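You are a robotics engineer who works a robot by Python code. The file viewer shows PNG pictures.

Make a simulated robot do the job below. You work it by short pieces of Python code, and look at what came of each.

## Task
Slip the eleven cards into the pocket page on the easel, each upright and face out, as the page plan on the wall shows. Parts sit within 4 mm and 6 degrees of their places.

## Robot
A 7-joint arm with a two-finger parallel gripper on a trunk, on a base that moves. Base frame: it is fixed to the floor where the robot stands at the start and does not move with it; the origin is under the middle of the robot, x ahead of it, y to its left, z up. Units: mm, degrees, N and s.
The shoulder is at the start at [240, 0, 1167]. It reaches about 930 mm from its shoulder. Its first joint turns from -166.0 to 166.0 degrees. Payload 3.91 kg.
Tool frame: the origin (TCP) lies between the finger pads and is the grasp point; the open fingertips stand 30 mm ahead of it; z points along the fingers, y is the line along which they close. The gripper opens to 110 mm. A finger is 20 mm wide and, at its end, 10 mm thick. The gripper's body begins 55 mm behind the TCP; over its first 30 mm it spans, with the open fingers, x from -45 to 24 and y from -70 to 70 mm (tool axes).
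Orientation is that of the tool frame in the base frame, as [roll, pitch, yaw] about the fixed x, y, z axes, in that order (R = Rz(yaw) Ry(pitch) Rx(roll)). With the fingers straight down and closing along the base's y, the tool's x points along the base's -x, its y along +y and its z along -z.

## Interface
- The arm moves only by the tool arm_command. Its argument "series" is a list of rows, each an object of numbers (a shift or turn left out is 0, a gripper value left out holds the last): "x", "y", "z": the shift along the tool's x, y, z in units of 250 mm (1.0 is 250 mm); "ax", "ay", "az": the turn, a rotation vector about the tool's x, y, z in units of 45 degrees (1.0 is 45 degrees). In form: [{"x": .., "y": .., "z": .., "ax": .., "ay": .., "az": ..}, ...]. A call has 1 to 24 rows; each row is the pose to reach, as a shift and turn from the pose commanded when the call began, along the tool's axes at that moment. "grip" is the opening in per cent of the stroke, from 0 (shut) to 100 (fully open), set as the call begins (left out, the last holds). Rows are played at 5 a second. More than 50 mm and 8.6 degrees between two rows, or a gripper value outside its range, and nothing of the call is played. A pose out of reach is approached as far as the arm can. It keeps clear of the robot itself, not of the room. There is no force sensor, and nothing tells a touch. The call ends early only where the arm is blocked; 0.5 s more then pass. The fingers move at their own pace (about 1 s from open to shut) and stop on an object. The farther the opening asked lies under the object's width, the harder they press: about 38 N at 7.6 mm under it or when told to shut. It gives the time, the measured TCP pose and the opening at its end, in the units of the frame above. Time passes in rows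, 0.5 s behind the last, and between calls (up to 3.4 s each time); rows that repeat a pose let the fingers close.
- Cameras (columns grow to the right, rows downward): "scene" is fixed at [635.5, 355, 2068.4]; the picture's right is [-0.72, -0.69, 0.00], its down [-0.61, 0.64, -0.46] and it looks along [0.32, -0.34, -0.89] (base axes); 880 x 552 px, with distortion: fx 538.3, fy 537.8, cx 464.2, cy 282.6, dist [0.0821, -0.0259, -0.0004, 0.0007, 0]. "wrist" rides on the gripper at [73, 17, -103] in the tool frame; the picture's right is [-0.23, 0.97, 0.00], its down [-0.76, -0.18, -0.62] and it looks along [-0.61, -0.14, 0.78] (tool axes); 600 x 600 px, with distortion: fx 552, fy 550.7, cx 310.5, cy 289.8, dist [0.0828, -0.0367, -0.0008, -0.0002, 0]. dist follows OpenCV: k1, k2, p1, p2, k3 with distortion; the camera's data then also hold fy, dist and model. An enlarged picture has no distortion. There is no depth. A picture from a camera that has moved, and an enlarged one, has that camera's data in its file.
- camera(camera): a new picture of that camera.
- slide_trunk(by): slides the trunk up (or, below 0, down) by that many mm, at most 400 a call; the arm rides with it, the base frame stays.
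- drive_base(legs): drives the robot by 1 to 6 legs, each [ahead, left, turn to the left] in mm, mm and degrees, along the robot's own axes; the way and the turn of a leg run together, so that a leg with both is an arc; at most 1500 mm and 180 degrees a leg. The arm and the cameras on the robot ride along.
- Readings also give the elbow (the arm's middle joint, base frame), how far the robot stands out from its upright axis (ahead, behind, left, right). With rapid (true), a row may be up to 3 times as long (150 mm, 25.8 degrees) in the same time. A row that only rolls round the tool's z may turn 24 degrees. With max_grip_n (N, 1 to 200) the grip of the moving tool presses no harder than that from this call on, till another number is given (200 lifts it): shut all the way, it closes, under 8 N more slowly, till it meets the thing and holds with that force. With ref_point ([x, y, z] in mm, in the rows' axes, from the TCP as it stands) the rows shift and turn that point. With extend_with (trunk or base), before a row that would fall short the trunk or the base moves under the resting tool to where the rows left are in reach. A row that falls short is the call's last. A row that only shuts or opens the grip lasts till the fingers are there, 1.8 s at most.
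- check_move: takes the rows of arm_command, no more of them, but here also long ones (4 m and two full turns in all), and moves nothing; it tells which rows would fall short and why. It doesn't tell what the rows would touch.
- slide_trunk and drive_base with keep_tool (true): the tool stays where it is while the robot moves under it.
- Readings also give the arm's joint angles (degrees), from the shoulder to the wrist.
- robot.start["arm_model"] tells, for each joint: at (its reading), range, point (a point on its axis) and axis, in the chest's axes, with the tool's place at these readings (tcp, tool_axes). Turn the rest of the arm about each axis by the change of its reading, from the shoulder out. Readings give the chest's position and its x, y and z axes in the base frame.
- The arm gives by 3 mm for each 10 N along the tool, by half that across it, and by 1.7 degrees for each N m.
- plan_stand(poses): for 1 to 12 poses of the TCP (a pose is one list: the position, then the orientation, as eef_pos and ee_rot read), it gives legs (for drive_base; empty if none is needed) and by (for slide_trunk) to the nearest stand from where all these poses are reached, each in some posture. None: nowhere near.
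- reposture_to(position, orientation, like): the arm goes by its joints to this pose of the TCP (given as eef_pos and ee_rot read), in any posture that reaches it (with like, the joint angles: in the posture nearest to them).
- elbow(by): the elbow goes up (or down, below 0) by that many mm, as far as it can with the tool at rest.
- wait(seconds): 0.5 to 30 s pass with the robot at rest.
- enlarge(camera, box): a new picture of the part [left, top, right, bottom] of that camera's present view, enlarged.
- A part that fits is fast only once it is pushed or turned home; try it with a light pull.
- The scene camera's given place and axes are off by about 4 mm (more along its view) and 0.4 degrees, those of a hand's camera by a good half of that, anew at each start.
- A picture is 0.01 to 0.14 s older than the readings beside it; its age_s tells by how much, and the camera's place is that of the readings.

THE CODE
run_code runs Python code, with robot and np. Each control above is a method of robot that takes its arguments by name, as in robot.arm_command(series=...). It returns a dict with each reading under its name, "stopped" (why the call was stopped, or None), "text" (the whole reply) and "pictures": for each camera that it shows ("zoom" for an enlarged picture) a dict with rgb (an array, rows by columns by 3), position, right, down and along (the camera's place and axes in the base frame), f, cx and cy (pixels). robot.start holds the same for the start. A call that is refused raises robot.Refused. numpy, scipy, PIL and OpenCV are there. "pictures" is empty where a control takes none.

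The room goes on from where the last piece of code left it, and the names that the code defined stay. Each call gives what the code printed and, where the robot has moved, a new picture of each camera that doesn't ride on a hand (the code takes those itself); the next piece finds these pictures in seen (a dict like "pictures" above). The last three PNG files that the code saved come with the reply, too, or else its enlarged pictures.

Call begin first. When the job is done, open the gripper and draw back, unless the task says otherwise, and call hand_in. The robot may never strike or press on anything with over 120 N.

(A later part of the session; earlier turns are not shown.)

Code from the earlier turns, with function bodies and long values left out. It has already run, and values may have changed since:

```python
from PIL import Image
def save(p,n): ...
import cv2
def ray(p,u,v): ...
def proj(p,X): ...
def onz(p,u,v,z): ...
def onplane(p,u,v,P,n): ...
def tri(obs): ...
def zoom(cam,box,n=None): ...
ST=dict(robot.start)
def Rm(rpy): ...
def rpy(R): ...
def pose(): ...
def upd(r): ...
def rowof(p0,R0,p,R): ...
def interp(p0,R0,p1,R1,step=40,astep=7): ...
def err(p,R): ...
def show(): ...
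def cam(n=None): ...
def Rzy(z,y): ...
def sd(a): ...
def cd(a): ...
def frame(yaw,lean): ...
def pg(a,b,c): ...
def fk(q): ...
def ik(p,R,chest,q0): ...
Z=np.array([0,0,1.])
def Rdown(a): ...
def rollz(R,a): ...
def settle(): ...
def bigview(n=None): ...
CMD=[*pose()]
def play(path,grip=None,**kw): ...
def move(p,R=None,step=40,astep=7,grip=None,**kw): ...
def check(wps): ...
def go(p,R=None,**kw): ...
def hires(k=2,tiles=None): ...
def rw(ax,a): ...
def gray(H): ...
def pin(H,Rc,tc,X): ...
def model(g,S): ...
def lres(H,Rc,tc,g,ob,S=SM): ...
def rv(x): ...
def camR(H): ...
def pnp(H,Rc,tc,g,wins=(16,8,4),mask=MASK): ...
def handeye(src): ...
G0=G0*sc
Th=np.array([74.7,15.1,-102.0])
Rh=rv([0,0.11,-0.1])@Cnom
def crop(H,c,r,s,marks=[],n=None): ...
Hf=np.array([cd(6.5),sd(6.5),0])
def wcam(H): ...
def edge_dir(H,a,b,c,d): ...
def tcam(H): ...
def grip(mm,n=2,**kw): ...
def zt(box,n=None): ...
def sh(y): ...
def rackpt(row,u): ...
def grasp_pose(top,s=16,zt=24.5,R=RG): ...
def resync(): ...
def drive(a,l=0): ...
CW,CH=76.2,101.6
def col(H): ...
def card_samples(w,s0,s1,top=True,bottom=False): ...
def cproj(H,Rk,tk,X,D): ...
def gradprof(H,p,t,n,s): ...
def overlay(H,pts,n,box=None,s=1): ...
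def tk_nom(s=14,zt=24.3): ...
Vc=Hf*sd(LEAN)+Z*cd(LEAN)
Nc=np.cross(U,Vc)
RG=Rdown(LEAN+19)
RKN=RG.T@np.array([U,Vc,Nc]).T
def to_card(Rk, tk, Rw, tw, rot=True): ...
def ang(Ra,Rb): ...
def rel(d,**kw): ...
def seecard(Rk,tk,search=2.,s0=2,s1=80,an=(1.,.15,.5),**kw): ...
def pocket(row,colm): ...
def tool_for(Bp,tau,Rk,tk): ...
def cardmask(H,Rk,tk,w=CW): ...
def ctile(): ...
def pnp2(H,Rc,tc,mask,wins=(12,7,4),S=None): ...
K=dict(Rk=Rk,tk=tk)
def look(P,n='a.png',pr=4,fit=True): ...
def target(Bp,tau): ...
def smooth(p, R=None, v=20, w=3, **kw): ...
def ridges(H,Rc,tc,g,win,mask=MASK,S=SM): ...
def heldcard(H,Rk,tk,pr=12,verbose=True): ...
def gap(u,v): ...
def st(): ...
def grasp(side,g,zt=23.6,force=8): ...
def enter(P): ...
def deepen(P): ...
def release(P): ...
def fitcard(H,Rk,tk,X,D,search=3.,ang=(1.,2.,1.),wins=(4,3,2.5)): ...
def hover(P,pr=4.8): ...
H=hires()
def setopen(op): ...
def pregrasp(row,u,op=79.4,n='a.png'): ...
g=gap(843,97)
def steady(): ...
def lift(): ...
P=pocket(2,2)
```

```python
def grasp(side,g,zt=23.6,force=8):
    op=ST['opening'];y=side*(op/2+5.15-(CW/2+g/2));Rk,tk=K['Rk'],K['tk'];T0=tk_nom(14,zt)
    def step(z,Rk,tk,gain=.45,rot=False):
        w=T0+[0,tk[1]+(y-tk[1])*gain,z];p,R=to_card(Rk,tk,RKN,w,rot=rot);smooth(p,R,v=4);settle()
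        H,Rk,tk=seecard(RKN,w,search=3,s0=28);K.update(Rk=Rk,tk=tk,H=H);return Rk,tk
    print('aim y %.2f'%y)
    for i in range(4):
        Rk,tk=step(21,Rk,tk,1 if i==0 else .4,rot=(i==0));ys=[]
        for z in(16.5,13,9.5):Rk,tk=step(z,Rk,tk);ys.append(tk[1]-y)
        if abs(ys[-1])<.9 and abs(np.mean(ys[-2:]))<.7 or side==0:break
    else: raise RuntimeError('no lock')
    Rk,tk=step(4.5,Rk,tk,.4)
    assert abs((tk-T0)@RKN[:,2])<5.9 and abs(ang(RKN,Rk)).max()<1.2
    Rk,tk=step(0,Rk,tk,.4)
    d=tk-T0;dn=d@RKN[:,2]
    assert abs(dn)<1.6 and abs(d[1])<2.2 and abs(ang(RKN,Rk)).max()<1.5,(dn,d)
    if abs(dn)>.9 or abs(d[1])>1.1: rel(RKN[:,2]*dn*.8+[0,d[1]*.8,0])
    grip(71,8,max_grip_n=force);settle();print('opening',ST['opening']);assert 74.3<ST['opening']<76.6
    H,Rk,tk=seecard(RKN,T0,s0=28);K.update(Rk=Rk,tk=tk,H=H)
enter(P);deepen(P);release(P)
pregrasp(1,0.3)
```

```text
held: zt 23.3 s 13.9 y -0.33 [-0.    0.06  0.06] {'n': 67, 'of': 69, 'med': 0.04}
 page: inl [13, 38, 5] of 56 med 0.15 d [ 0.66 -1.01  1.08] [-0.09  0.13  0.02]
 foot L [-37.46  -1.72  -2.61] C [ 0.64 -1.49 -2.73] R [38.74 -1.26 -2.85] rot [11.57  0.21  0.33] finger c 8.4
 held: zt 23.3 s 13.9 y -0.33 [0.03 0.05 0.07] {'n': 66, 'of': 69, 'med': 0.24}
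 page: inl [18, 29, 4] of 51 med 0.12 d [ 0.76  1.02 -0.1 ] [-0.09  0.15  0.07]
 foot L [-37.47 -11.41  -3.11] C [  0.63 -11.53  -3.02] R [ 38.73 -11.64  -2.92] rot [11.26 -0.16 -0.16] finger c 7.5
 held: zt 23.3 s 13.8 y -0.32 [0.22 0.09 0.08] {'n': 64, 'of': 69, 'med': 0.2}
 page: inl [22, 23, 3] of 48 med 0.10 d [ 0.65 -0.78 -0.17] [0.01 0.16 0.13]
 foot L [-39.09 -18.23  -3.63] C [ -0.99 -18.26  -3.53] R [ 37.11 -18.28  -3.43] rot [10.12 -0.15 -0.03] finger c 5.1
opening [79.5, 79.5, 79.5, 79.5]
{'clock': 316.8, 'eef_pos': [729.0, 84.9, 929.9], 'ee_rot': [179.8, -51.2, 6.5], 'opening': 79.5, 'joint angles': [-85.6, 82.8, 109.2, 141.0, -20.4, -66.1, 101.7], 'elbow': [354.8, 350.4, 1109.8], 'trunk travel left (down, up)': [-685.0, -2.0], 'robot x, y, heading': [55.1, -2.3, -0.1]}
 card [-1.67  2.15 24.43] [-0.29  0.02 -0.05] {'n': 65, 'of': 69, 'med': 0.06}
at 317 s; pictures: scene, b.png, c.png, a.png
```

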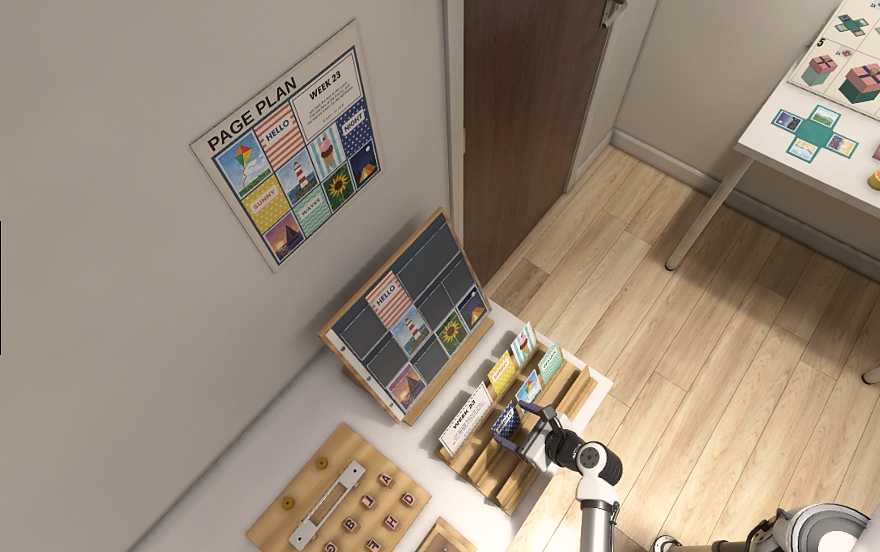

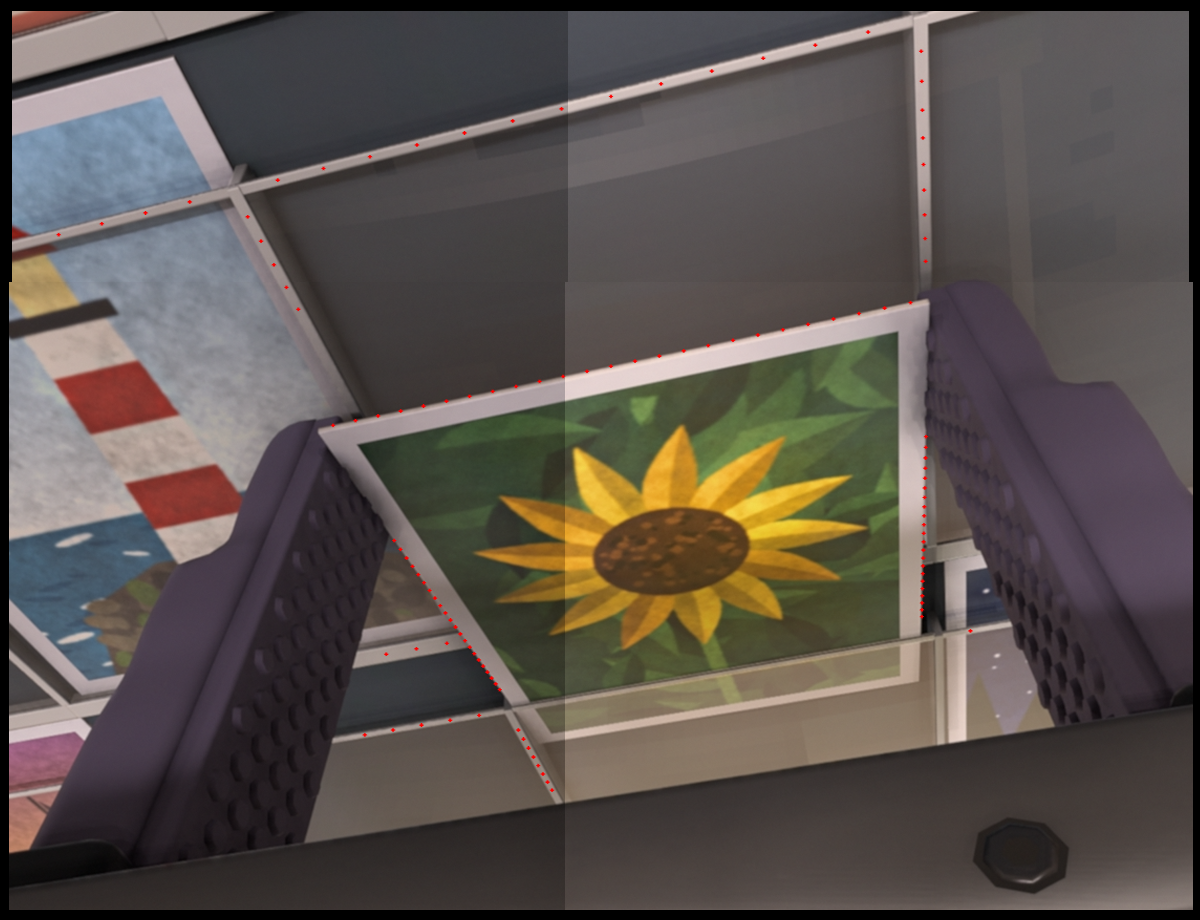

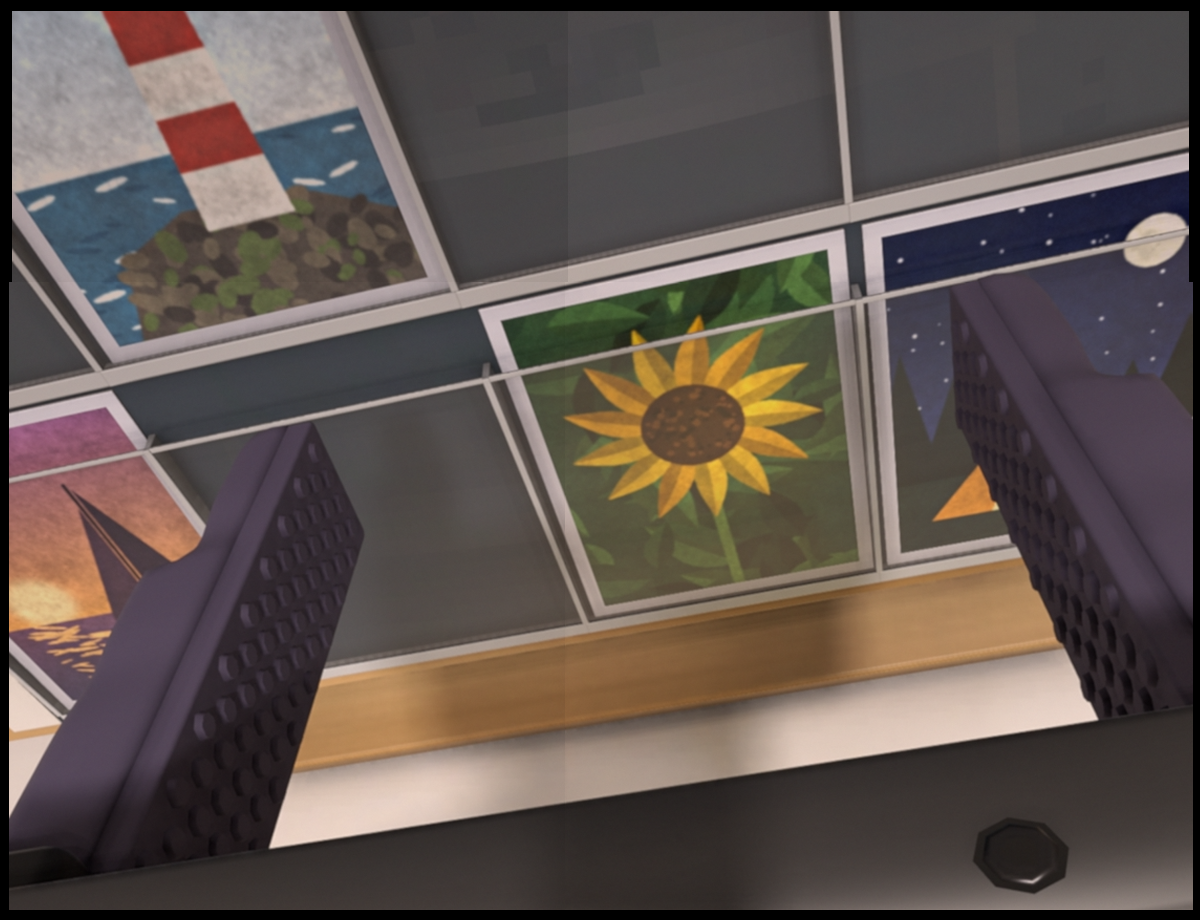

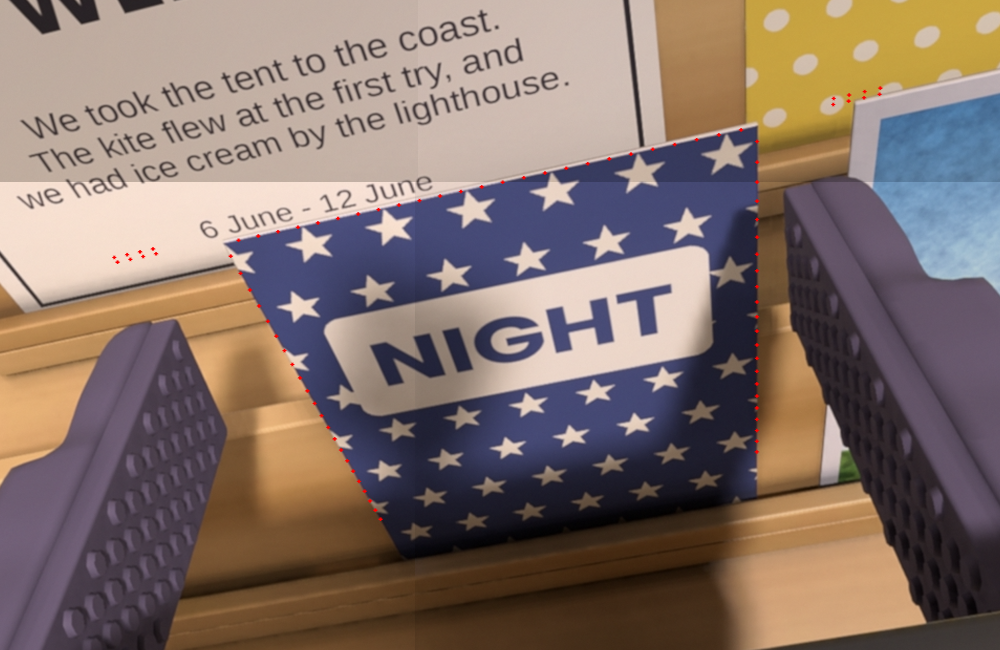

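```python
def heldcard(H,Rk,tk,pr=12,verbose=True):
    ins=K.get('ins',0)
    X,D=card_samples(CW,25,99-ins,bottom=ins==0);X[:25,2]=-.7
    I=col(H)
    if 'gm' not in H:
        H['gx']=cv2.Sobel(I,cv2.CV_32F,1,0)/8;H['gy']=cv2.Sobel(I,cv2.CV_32F,0,1)/8;H['gm']=1
    best=(-1,);piv=np.array([0,-14.,0]);h,w=I.shape[:2];q=3 if pr>5 else 1.2
    for pt in np.arange(-pr,pr+.01,.4):
        Rp=Rk@rv([pt,0,0]);tp=tk+Rk@piv-Rp@piv
        n=cproj(H,Rp,tp,X,D)[2];Xw=X@Rp.T+tp
        for dv in np.arange(-q,q+.01,.4):
            for dn in np.arange(-q*.75,q*.75+.01,.3):
                d=Rp@[0,dv,dn];p=np.round(pin(H,Rh,Th,Xw+d)).astype(int);x=np.clip(p[:,0],0,w-1);y=np.clip(p[:,1],0,h-1)
                v=np.minimum(np.linalg.norm(H['gx'][y,x]*n[:,:1]+H['gy'][y,x]*n[:,1:],axis=1),.15).sum()
                if v>best[0]:best=(v,Rp,tp+d)
    c=[]
    for R0,t0 in ((best[1],best[2]),(Rk,tk)):
      for tc_ in ((-.7,0) if ins==0 else (K.get('topc',-.7),)):
        X[:25,2]=tc_;a,b,inf=fitcard(H,R0,t0,X,D,search=0,ang=(2,.5,1),wins=(4,3,2.5));c.append((inf['n']-20*inf['med'],a,b,inf,tc_))
    _,Rk,tk,inf,K['topc']=max(c,key=lambda e:e[0]);X[:25,2]=K['topc'];H['pts']=cproj(H,Rk,tk,X,D)[0]
    zt=(tk@Rk[:,2])/Rk[2,2];s=(tk-[0,0,zt])@Rk[:,1]
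    if verbose:print(' held: zt %.1f s %.1f y %.2f'%(zt,s,tk[1]),ang(RKN,Rk),inf,K['topc'])
    return Rk,tk,inf
g=gap(856,100);grasp(1,g);lift();P=pocket(1,3);hover(P)
```

```text
gap 13.030232198062734 [51.13  1.32 -0.  ]
aim y 0.28
 card [ 0.1  -0.29 19.04] [ 0.42  0.05 -0.02] {'n': 64, 'of': 69, 'med': 0.03}
 card [ 0.42 -0.33 15.46] [ 0.54  0.09 -0.05] {'n': 66, 'of': 69, 'med': 0.12}
 card [ 0.41 -1.14 11.97] [ 0.56  0.11 -0.08] {'n': 65, 'of': 69, 'med': 0.18}
 card [-0.62 -0.29  8.72] [ 0.49  0.07 -0.05] {'n': 65, 'of': 69, 'med': 0.19}
 card [ 0.33 -0.36 20.78] [ 0.31  0.05 -0.01] {'n': 65, 'of': 69, 'med': 0.06}
 card [ 0.61  0.54 15.4 ] [ 0.42  0.09 -0.06] {'n': 65, 'of': 69, 'med': 0.06}
 card [-0.66  0.63 11.96] [ 0.39  0.05 -0.02] {'n': 65, 'of': 69, 'med': 0.04}
 card [ 0.25 -0.05  8.98] [ 0.44  0.05 -0.02] {'n': 65, 'of': 69, 'med': 0.04}
 card [-0.72 -0.59  4.8 ] [0.29 0.01 0.04] {'n': 65, 'of': 69, 'med': 0.05}
 card [ 0.48  0.03 -2.17] [0.43 0.02 0.02] {'n': 65, 'of': 69, 'med': 0.04}
opening 75.7
 card [ 0.51 -0.3  -2.45] [ 0.59  0.18 -0.11] {'n': 65, 'of': 69, 'med': 0.2}
hold [75.7, 75.7, 75.7, 75.7]
 held: zt 22.4 s 15.2 y -0.36 [ 0.48  0.18 -0.07] {'n': 89, 'of': 94, 'med': 0.08} 0
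opening 75.7
{'clock': 345.4, 'eef_pos': [1038.2, -47.4, 1150.9], 'ee_rot': [-180.0, -57.6, 6.2], 'opening': 75.7, 'joint angles': [-35.7, 98.6, 86.1, 83.3, -47.9, -63.8, 115.1], 'elbow': [600.9, 177.0, 1226.1], 'trunk travel left (down, up)': [-685.0, -2.0], 'robot x, y, heading': [55.1, -2.3, -0.1]}
 held: zt 22.2 s 15.5 y -0.22 [ 0.41  0.21 -0.12] {'n': 80, 'of': 94, 'med': 0.21} -0.7
 page: inl [15, 28, 4] of 48 med 0.14 d [ 0.92 -0.81 -0.69] [-0.23  0.02  0.05]
 foot L [-38.64  14.63  17.51] C [-0.54 14.46 17.47] R [37.56 14.29 17.43] rot [11.95  0.04 -0.26] finger c 27.7
 held: zt 22.2 s 15.3 y -0.19 [ 0.39  0.21 -0.17] {'n': 89, 'of': 94, 'med': 0.15} 0
 page: inl [10, 40, 5] of 55 med 0.13 d [ 0.53 -0.46 -0.9 ] [-0.35 -0.13  0.07]
 foot L [-36.98   7.83   1.9 ] C [1.12 7.82 1.92] R [39.22  7.82  1.95] rot [11.71 -0.04 -0.  ] finger c 11.7
 held: zt 22.2 s 15.4 y -0.09 [ 0.31  0.3  -0.24] {'n': 85, 'of': 94, 'med': 0.23} -0.7
 page: inl [10, 40, 5] of 55 med 0.12 d [ 0.9   0.21 -1.59] [-0.29 -0.14  0.03]
 foot L [-38.57   4.17  -1.25] C [-0.47  4.14 -1.3 ] R [37.63  4.11 -1.35] rot [11.62  0.07 -0.05] finger c 8.3
at 349 s; pictures: scene, a.png
```

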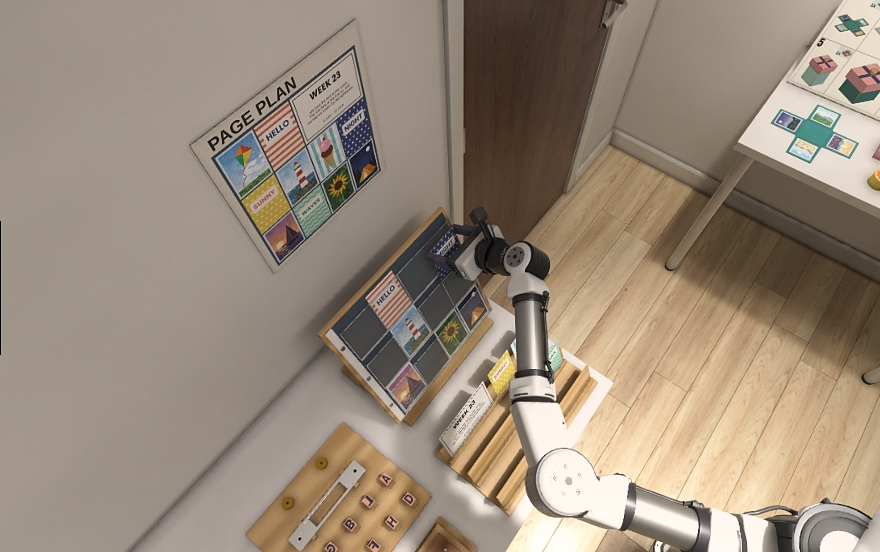

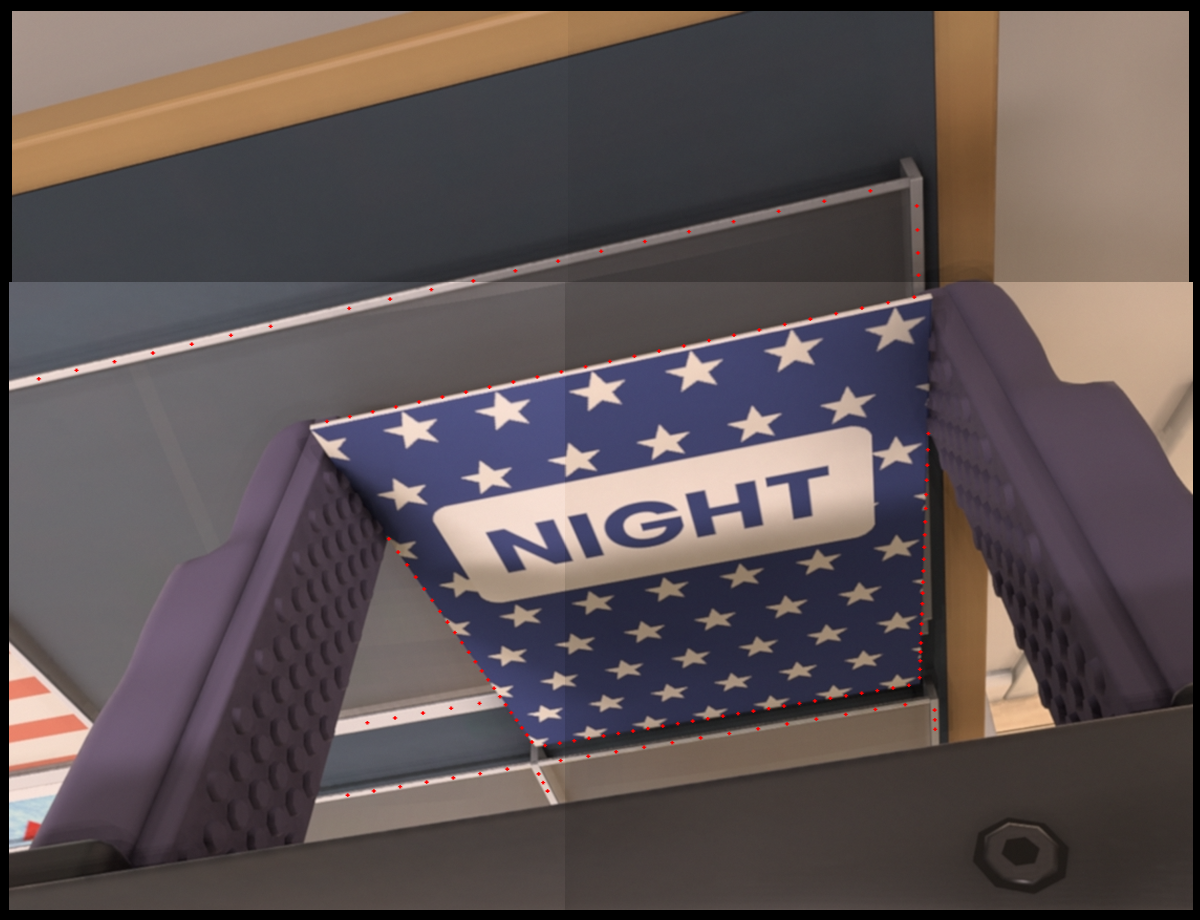

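```python
def deepen(P,tau=9.8):
    B=K['B'];smooth(*target(P+[B[0]*.4,-10,-3.4],11.4),v=2.5,w=1.2);settle();K['ins']=14;look(P,None,pr=2);B=K['B'];assert B[1]<-7
    smooth(*target(P+[B[0]*.4,-19,-3.9],tau),v=2.5,w=1.2);settle();K['ins']=24;look(P,'b.png',pr=2);assert K['B'][1]<-15
smooth(*target(P+[-.2,3,-2.8],12),v=3,w=1.5);settle();look(P,None,pr=2)
enter(P);deepen(P,10.2);release(P)
pregrasp(1,89.3)
```

```text
held: zt 22.3 s 15.2 y -0.22 [ 0.33  0.2  -0.16] {'n': 83, 'of': 94, 'med': 0.18} 0
 page: inl [8, 39, 5] of 53 med 0.11 d [ 0.31  0.58 -2.12] [-0.33 -0.03  0.06]
 foot L [-38.48   2.42  -3.37] C [-0.38  2.48 -3.33] R [37.72  2.54 -3.28] rot [12.33 -0.06  0.1 ] finger c 7.5
 held: zt 22.4 s 15.2 y -0.22 [ 0.25  0.22 -0.16] {'n': 63, 'of': 69, 'med': 0.21} 0
 page: inl [13, 39, 5] of 57 med 0.07 d [ 1.24 -0.   -0.24] [-0.4  -0.09  0.13]
 foot L [-39.18  -2.22  -3.35] C [-1.08 -2.39 -3.43] R [37.02 -2.57 -3.51] rot [11.91  0.09 -0.28] finger c 7.0
 held: zt 22.1 s 15.3 y -0.01 [ 0.51  0.34 -0.26] {'n': 58, 'of': 69, 'med': 0.1} 0
 page: inl [20, 24, 4] of 48 med 0.05 d [ 1.95 -0.04 -1.47] [-0.5  -0.1   0.08]
 foot L [-37.6  -10.36  -3.17] C [  0.5  -10.22  -3.22] R [ 38.6  -10.09  -3.27] rot [11.4   0.09  0.19] finger c 5.9
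 held: zt 22.4 s 15.1 y -0.15 [ 0.24  0.38 -0.21] {'n': 64, 'of': 69, 'med': 0.12} 0
 page: inl [27, 18, 2] of 47 med 0.08 d [ 1.45  0.33 -1.46] [-0.43 -0.19  0.05]
 foot L [-38.15 -22.06  -4.89] C [ -0.05 -21.98  -5.07] R [ 38.05 -21.91  -5.25] rot [9.76 0.28 0.08] finger c 1.9
opening [79.9, 79.9, 79.9, 79.9]
{'clock': 370.0, 'eef_pos': [740.8, -3.7, 928.8], 'ee_rot': [179.8, -51.2, 6.5], 'opening': 79.9, 'joint angles': [-66.3, 85.9, 110.7, 140.1, -19.2, -77.9, 86.7], 'elbow': [467.0, 314.0, 1132.9], 'trunk travel left (down, up)': [-685.0, -3.0], 'robot x, y, heading': [55.1, -2.3, -0.1]}
 card [-1.29  1.63 22.56] [-0.33  0.2  -0.03] {'n': 66, 'of': 69, 'med': 0.13}
at 370 s; pictures: scene, b.png, c.png, a.png
```

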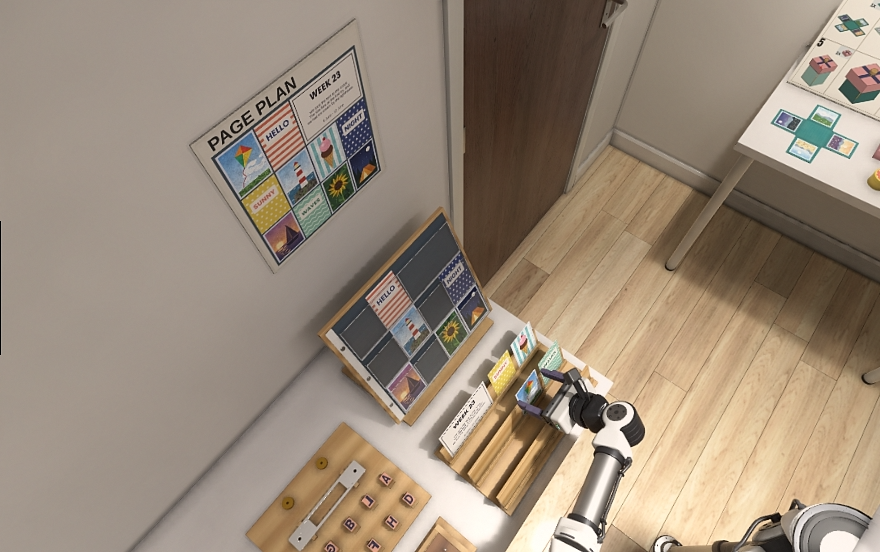

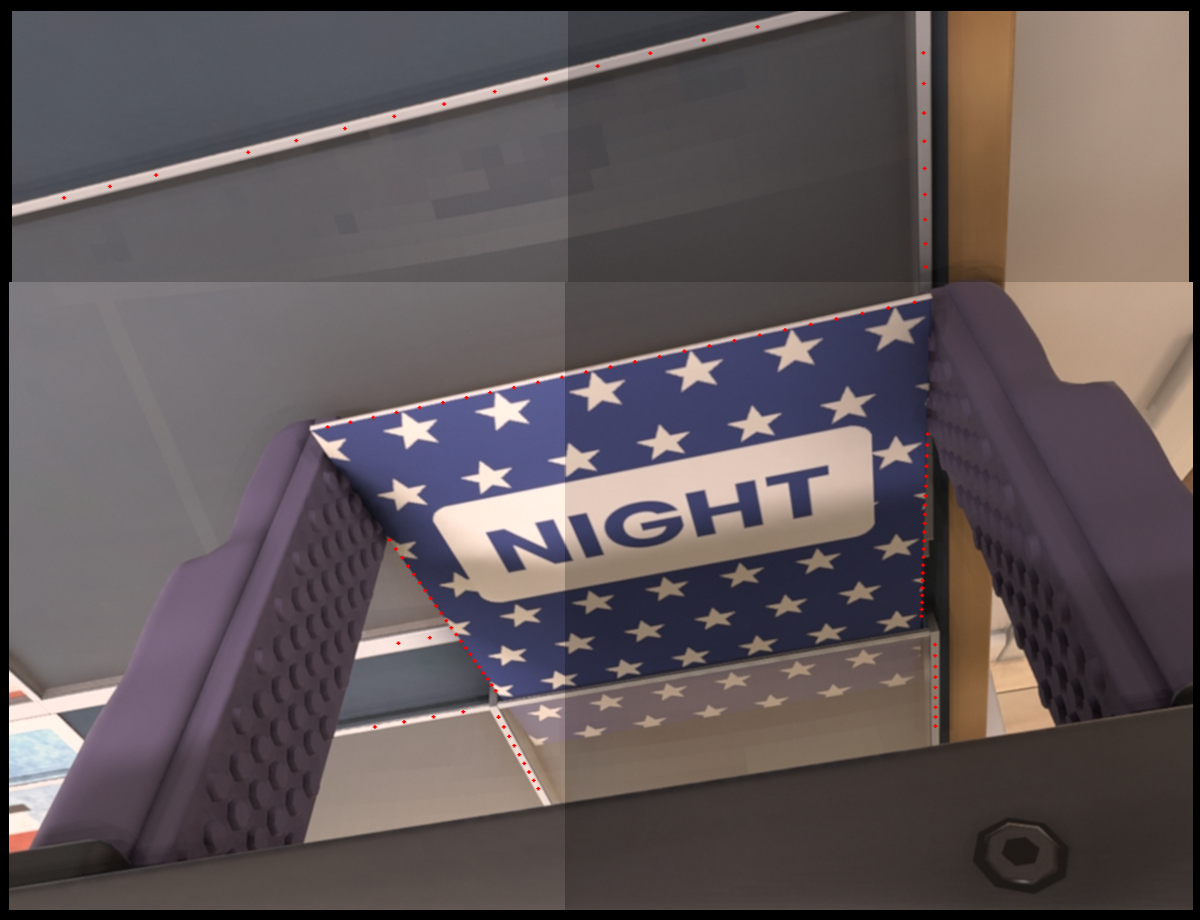

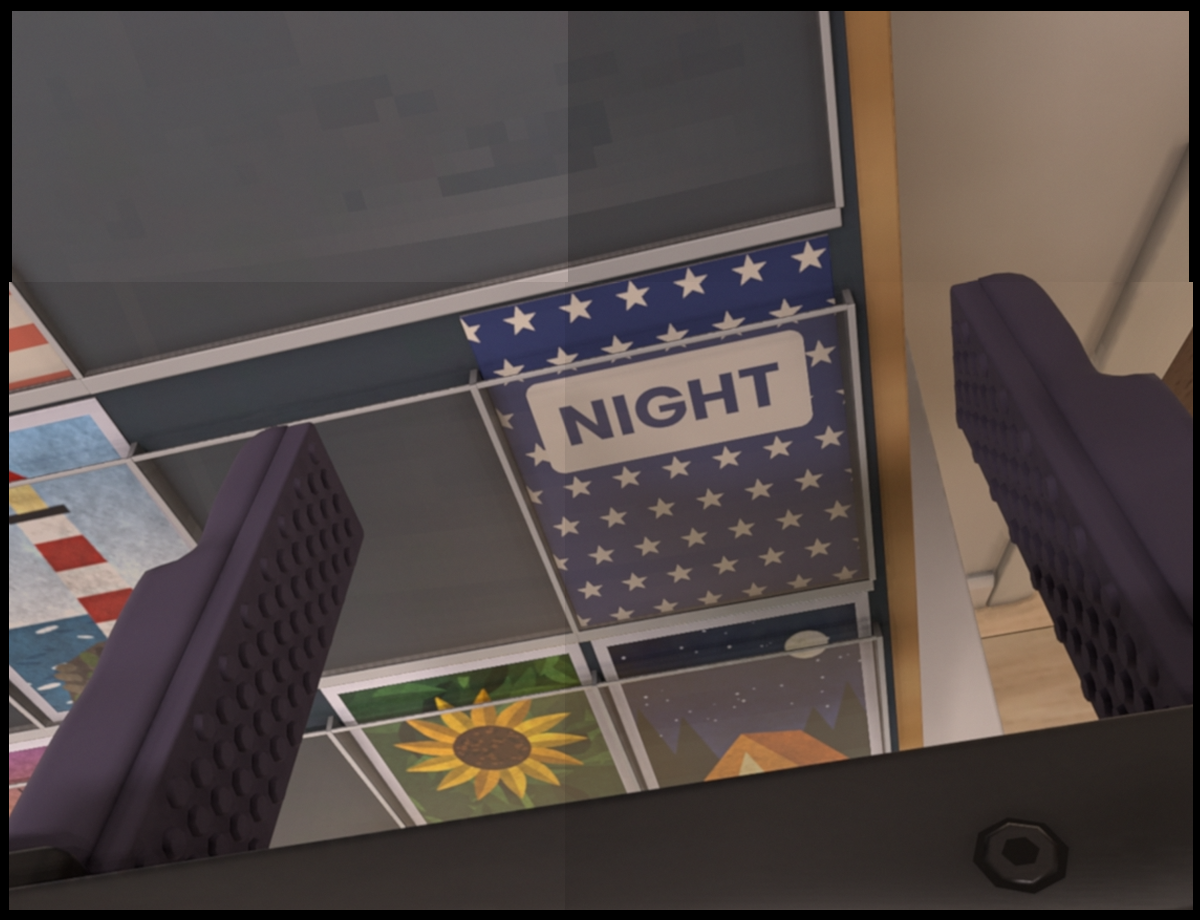

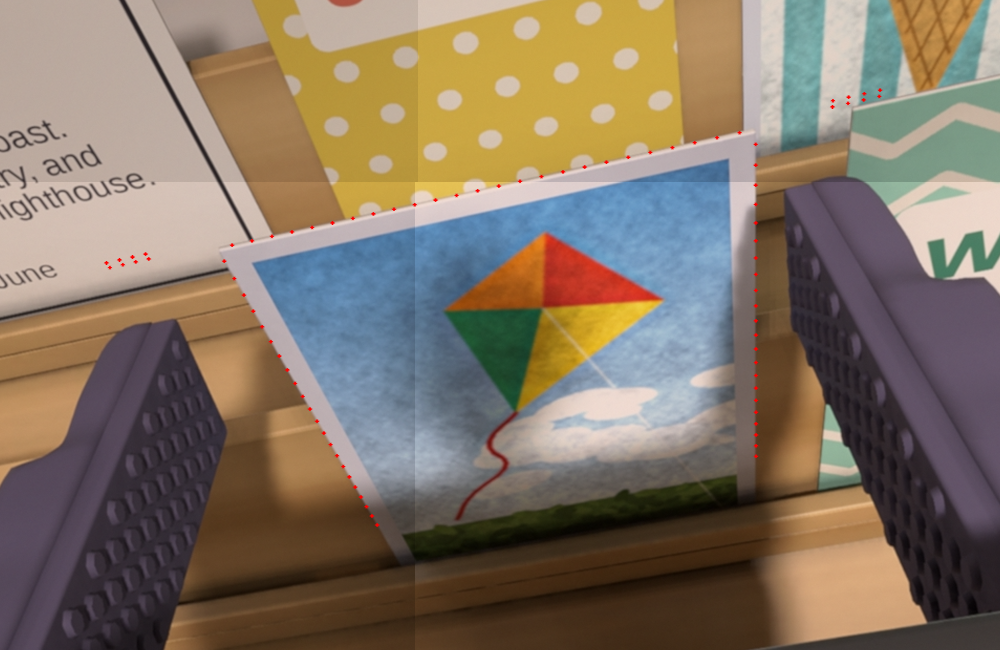

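```python
g=gap(853,108);grasp(1,g);lift();P=pocket(0,0);hover(P)
```

```text
gap 12.767151237447337 [50.87  0.45 -0.  ]
aim y 0.62
 card [ 0.09  0.98 20.34] [-0.08  0.2   0.38] {'n': 65, 'of': 69, 'med': 0.2}
 card [-0.54  1.01 15.4 ] [0.05 0.26 0.32] {'n': 68, 'of': 69, 'med': 0.15}
 card [-0.04 -0.53 12.1 ] [0.05 0.19 0.32] {'n': 69, 'of': 69, 'med': 0.24}
 card [ 0.07 -0.31  9.24] [-0.12  0.11  0.42] {'n': 68, 'of': 69, 'med': 0.24}
 card [-0.46  0.56 21.55] [-0.13  0.15  0.4 ] {'n': 64, 'of': 69, 'med': 0.24}
 card [ 0.63  0.69 16.02] [-0.15  0.17  0.4 ] {'n': 68, 'of': 69, 'med': 0.24}
 card [ 1.45  0.78 12.2 ] [0.03 0.24 0.34] {'n': 67, 'of': 69, 'med': 0.17}
 card [-1.19  0.23  7.8 ] [0.21 0.28 0.26] {'n': 68, 'of': 69, 'med': 0.24}
 card [-0.15  0.31  3.51] [0.05 0.19 0.31] {'n': 69, 'of': 69, 'med': 0.24}
 card [ 0.62  0.68 -1.07] [0.01 0.09 0.36] {'n': 66, 'of': 69, 'med': 0.19}
opening 75.6
 card [ 0.73 -0.38 -1.09] [ 0.07 -0.09  0.37] {'n': 67, 'of': 69, 'med': 0.24}
hold [75.6, 75.6, 75.6, 75.6]
 held: zt 23.3 s 14.8 y -0.44 [ 0.02 -0.11  0.38] {'n': 81, 'of': 94, 'med': 0.19} 0
opening 75.6
{'clock': 399.6, 'eef_pos': [1055.0, 195.2, 1249.6], 'ee_rot': [-179.1, -57.8, 5.7], 'opening': 75.6, 'joint angles': [-50.1, 102.4, 77.6, 65.3, -70.9, -53.7, 151.3], 'elbow': [544.4, 245.4, 1255.8], 'trunk travel left (down, up)': [-685.0, -3.0], 'robot x, y, heading': [55.1, -2.3, -0.1]}
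 held: zt 23.6 s 14.6 y -0.42 [-0.11 -0.08  0.45] {'n': 90, 'of': 94, 'med': 0.24} -0.7
 page: inl [9, 0, 0] of 9 med 0.04 d [ 0.34 -0.02  0.64] [-0.01 -0.01  0.02]
 foot L [-38.12  13.78  17.74] C [-0.02 13.75 17.73] R [38.08 13.71 17.72] rot [11.78  0.01 -0.05] finger c 29.3
 held: zt 23.6 s 15.2 y -0.33 [-0.4  -0.02  0.35] {'n': 93, 'of': 94, 'med': 0.25} 0
 page: inl [5, 13, 0] of 18 med 0.04 d [ 0.14 -1.36  0.66] [-0.    0.03  0.14]
 foot L [-38.43   8.18   2.03] C [-0.33  8.18  2.05] R [37.77  8.19  2.06] rot [11.91 -0.02  0.01] finger c 13.8
 held: zt 23.6 s 15.3 y -0.33 [-0.37 -0.01  0.34] {'n': 94, 'of': 94, 'med': 0.26} 0
 page: inl [1, 13, 0] of 14 med 0.07 d [-0.2  -0.54  0.7 ] [0.   0.02 0.15]
 foot L [-37.79   5.5   -2.43] C [ 0.31  5.54 -2.39] R [38.41  5.57 -2.35] rot [11.89 -0.05  0.06] finger c 9.4
at 403 s; pictures: scene, a.png
```

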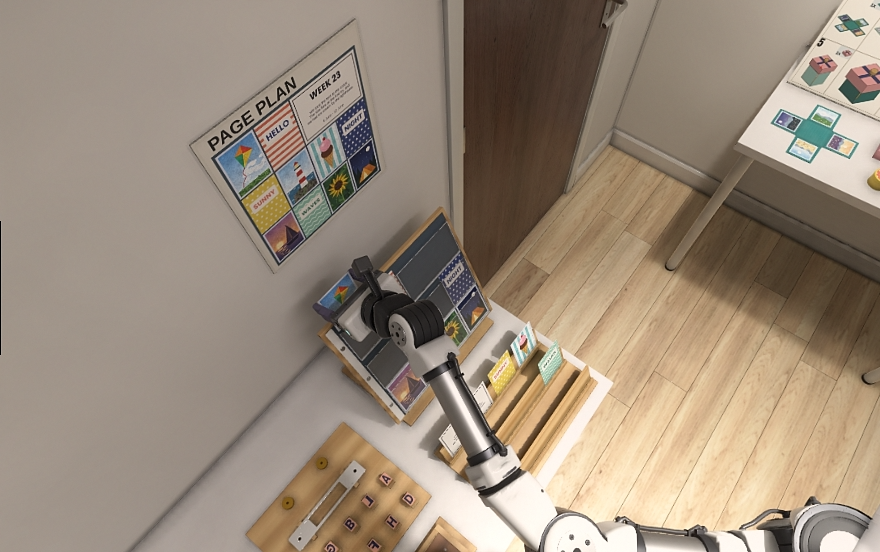

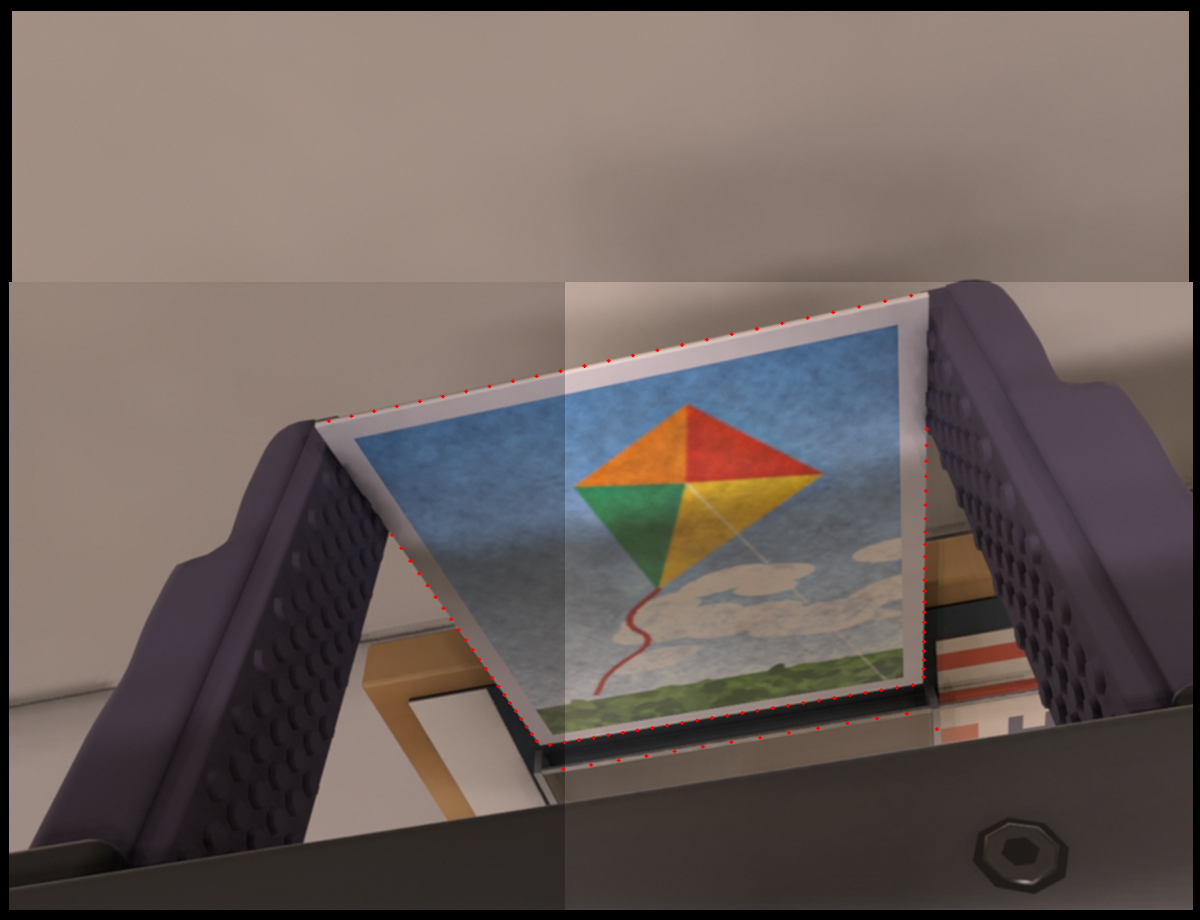

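```python
def corners(P,w=CW,pw=G0[0],n='a.png',r=24):
    ims=[];Rc=K['Rt']@Rh;tc=K['tt']+K['Rt']@Th
    for sg in(-1,1):
        X=np.array([P+[sg*pw/2+da,b,c] for da in(-.75,.75) for b,c in((.55,0),(.55,-5.3),(-10,-.4))])
        c=pin(dict(f=552,cx=310.5,cy=289.8),Rc,tc,X[:1])[0];z=zoom('wrist',[c[0]-45,c[1]-50,c[0]+45,c[1]+40])
        F=np.array([[sg*w/2,-CH,0]])@K['Rk'].T+K['tk']
        ims.append(overlay(z,np.r_[pin(z,Rc,tc,X),pin(z,Rh,Th,F)],None))
    Image.fromarray(np.hstack(ims)).save(n)
corners(P)
```

```text
at 403 s; pictures: a.png
```

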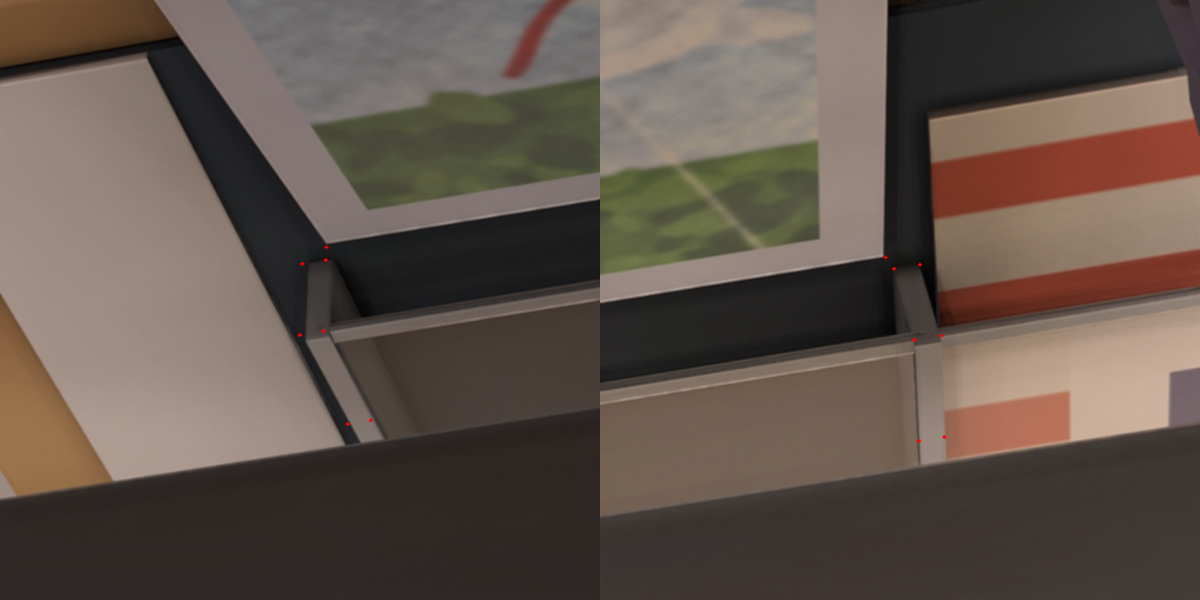

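```python
smooth(*target(P+[.1,2.8,-3.2],12),v=3,w=1.5);settle();look(P,None,pr=2)
enter(P);corners(P)
```

```text
held: zt 23.5 s 15.3 y -0.33 [-0.35  0.01  0.34] {'n': 93, 'of': 94, 'med': 0.25} 0
 page: inl [1, 13, 0] of 14 med 0.04 d [-0.04 -0.57  0.77] [-0.01  0.01  0.09]
 foot L [-37.71   2.33  -2.82] C [ 0.39  2.31 -2.84] R [38.49  2.28 -2.85] rot [11.81  0.01 -0.04] finger c 8.7
 held: zt 23.8 s 15.0 y -0.33 [-0.66  0.07  0.35] {'n': 68, 'of': 69, 'med': 0.24} 0
 page: inl [2, 0, 0] of 2 med 0.00 d [ 0.79 -0.01  0.25] [-0.    0.02 -0.  ]
 foot L [-37.78  -2.45  -1.81] C [ 0.32 -2.42 -1.89] R [38.42 -2.39 -1.97] rot [11.58  0.12  0.04] finger c 9.5
at 406 s; pictures: scene, a.png
```

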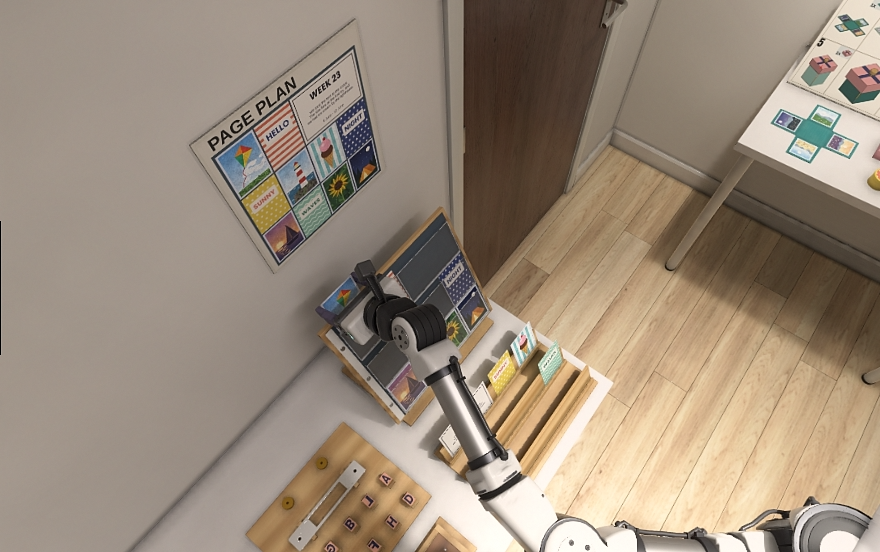

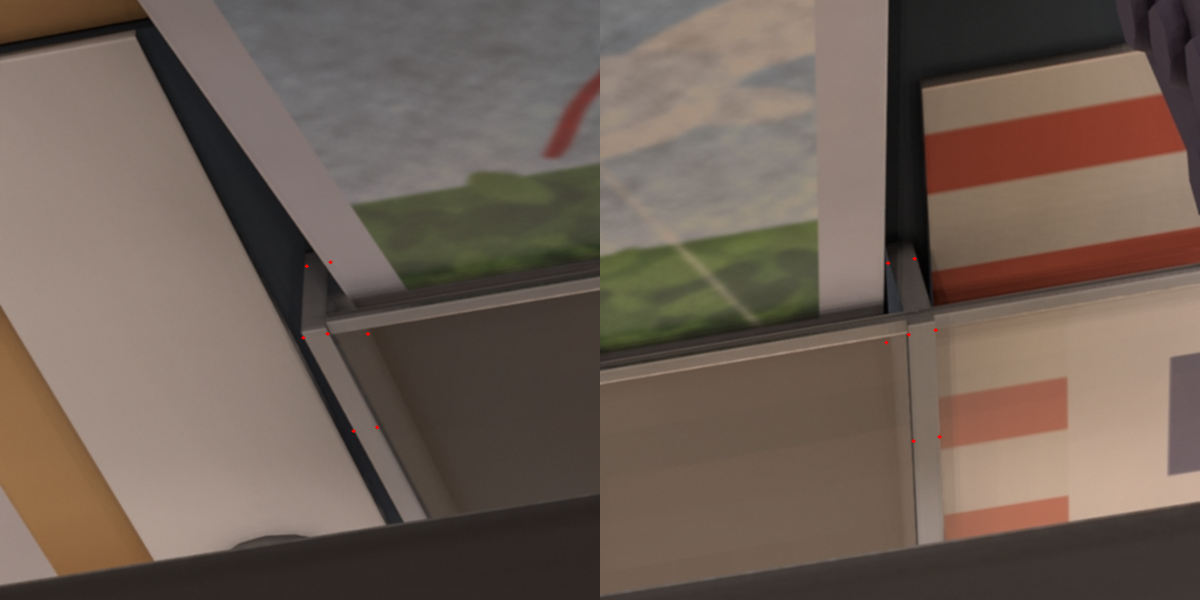

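```python
deepen(P);release(P)
pregrasp(1,178.3,op=83)
```

```text
held: zt 23.7 s 15.1 y -0.34 [-0.7   0.03  0.37] {'n': 68, 'of': 69, 'med': 0.23} 0
 page: inl [6, 0, 0] of 6 med 0.02 d [-0.19  0.   -0.09] [ 0.    0.   -0.01]
 foot L [-37.66  -9.93  -4.11] C [ 0.44 -9.94 -4.26] R [38.54 -9.96 -4.41] rot [11.57  0.22 -0.05] finger c 7.0
 held: zt 23.6 s 15.2 y -0.34 [-0.72  0.13  0.37] {'n': 68, 'of': 69, 'med': 0.22} 0
 page: inl [2, 0, 0] of 2 med 0.05 d [-0.25  0.   -0.05] [-0.    0.01 -0.01]
 foot L [-38.94 -18.66  -5.08] C [ -0.84 -18.79  -5.  ] R [ 37.26 -18.91  -4.91] rot [10.17 -0.14 -0.17] finger c 3.9
opening [82.5, 82.5, 82.5, 82.5]
{'clock': 424.6, 'eef_pos': [752.6, -92.6, 931.7], 'ee_rot': [179.6, -51.1, 6.9], 'opening': 82.5, 'joint angles': [-47.5, 87.1, 108.8, 135.3, -23.7, -87.9, 77.3], 'elbow': [554.5, 239.4, 1135.6], 'trunk travel left (down, up)': [-685.0, -3.0], 'robot x, y, heading': [55.1, -2.3, -0.1]}
 card [-2.94  0.92 22.26] [-0.3   0.02 -0.21] {'n': 62, 'of': 69, 'med': 0.21}
at 425 s; pictures: scene, b.png, c.png, a.png
```

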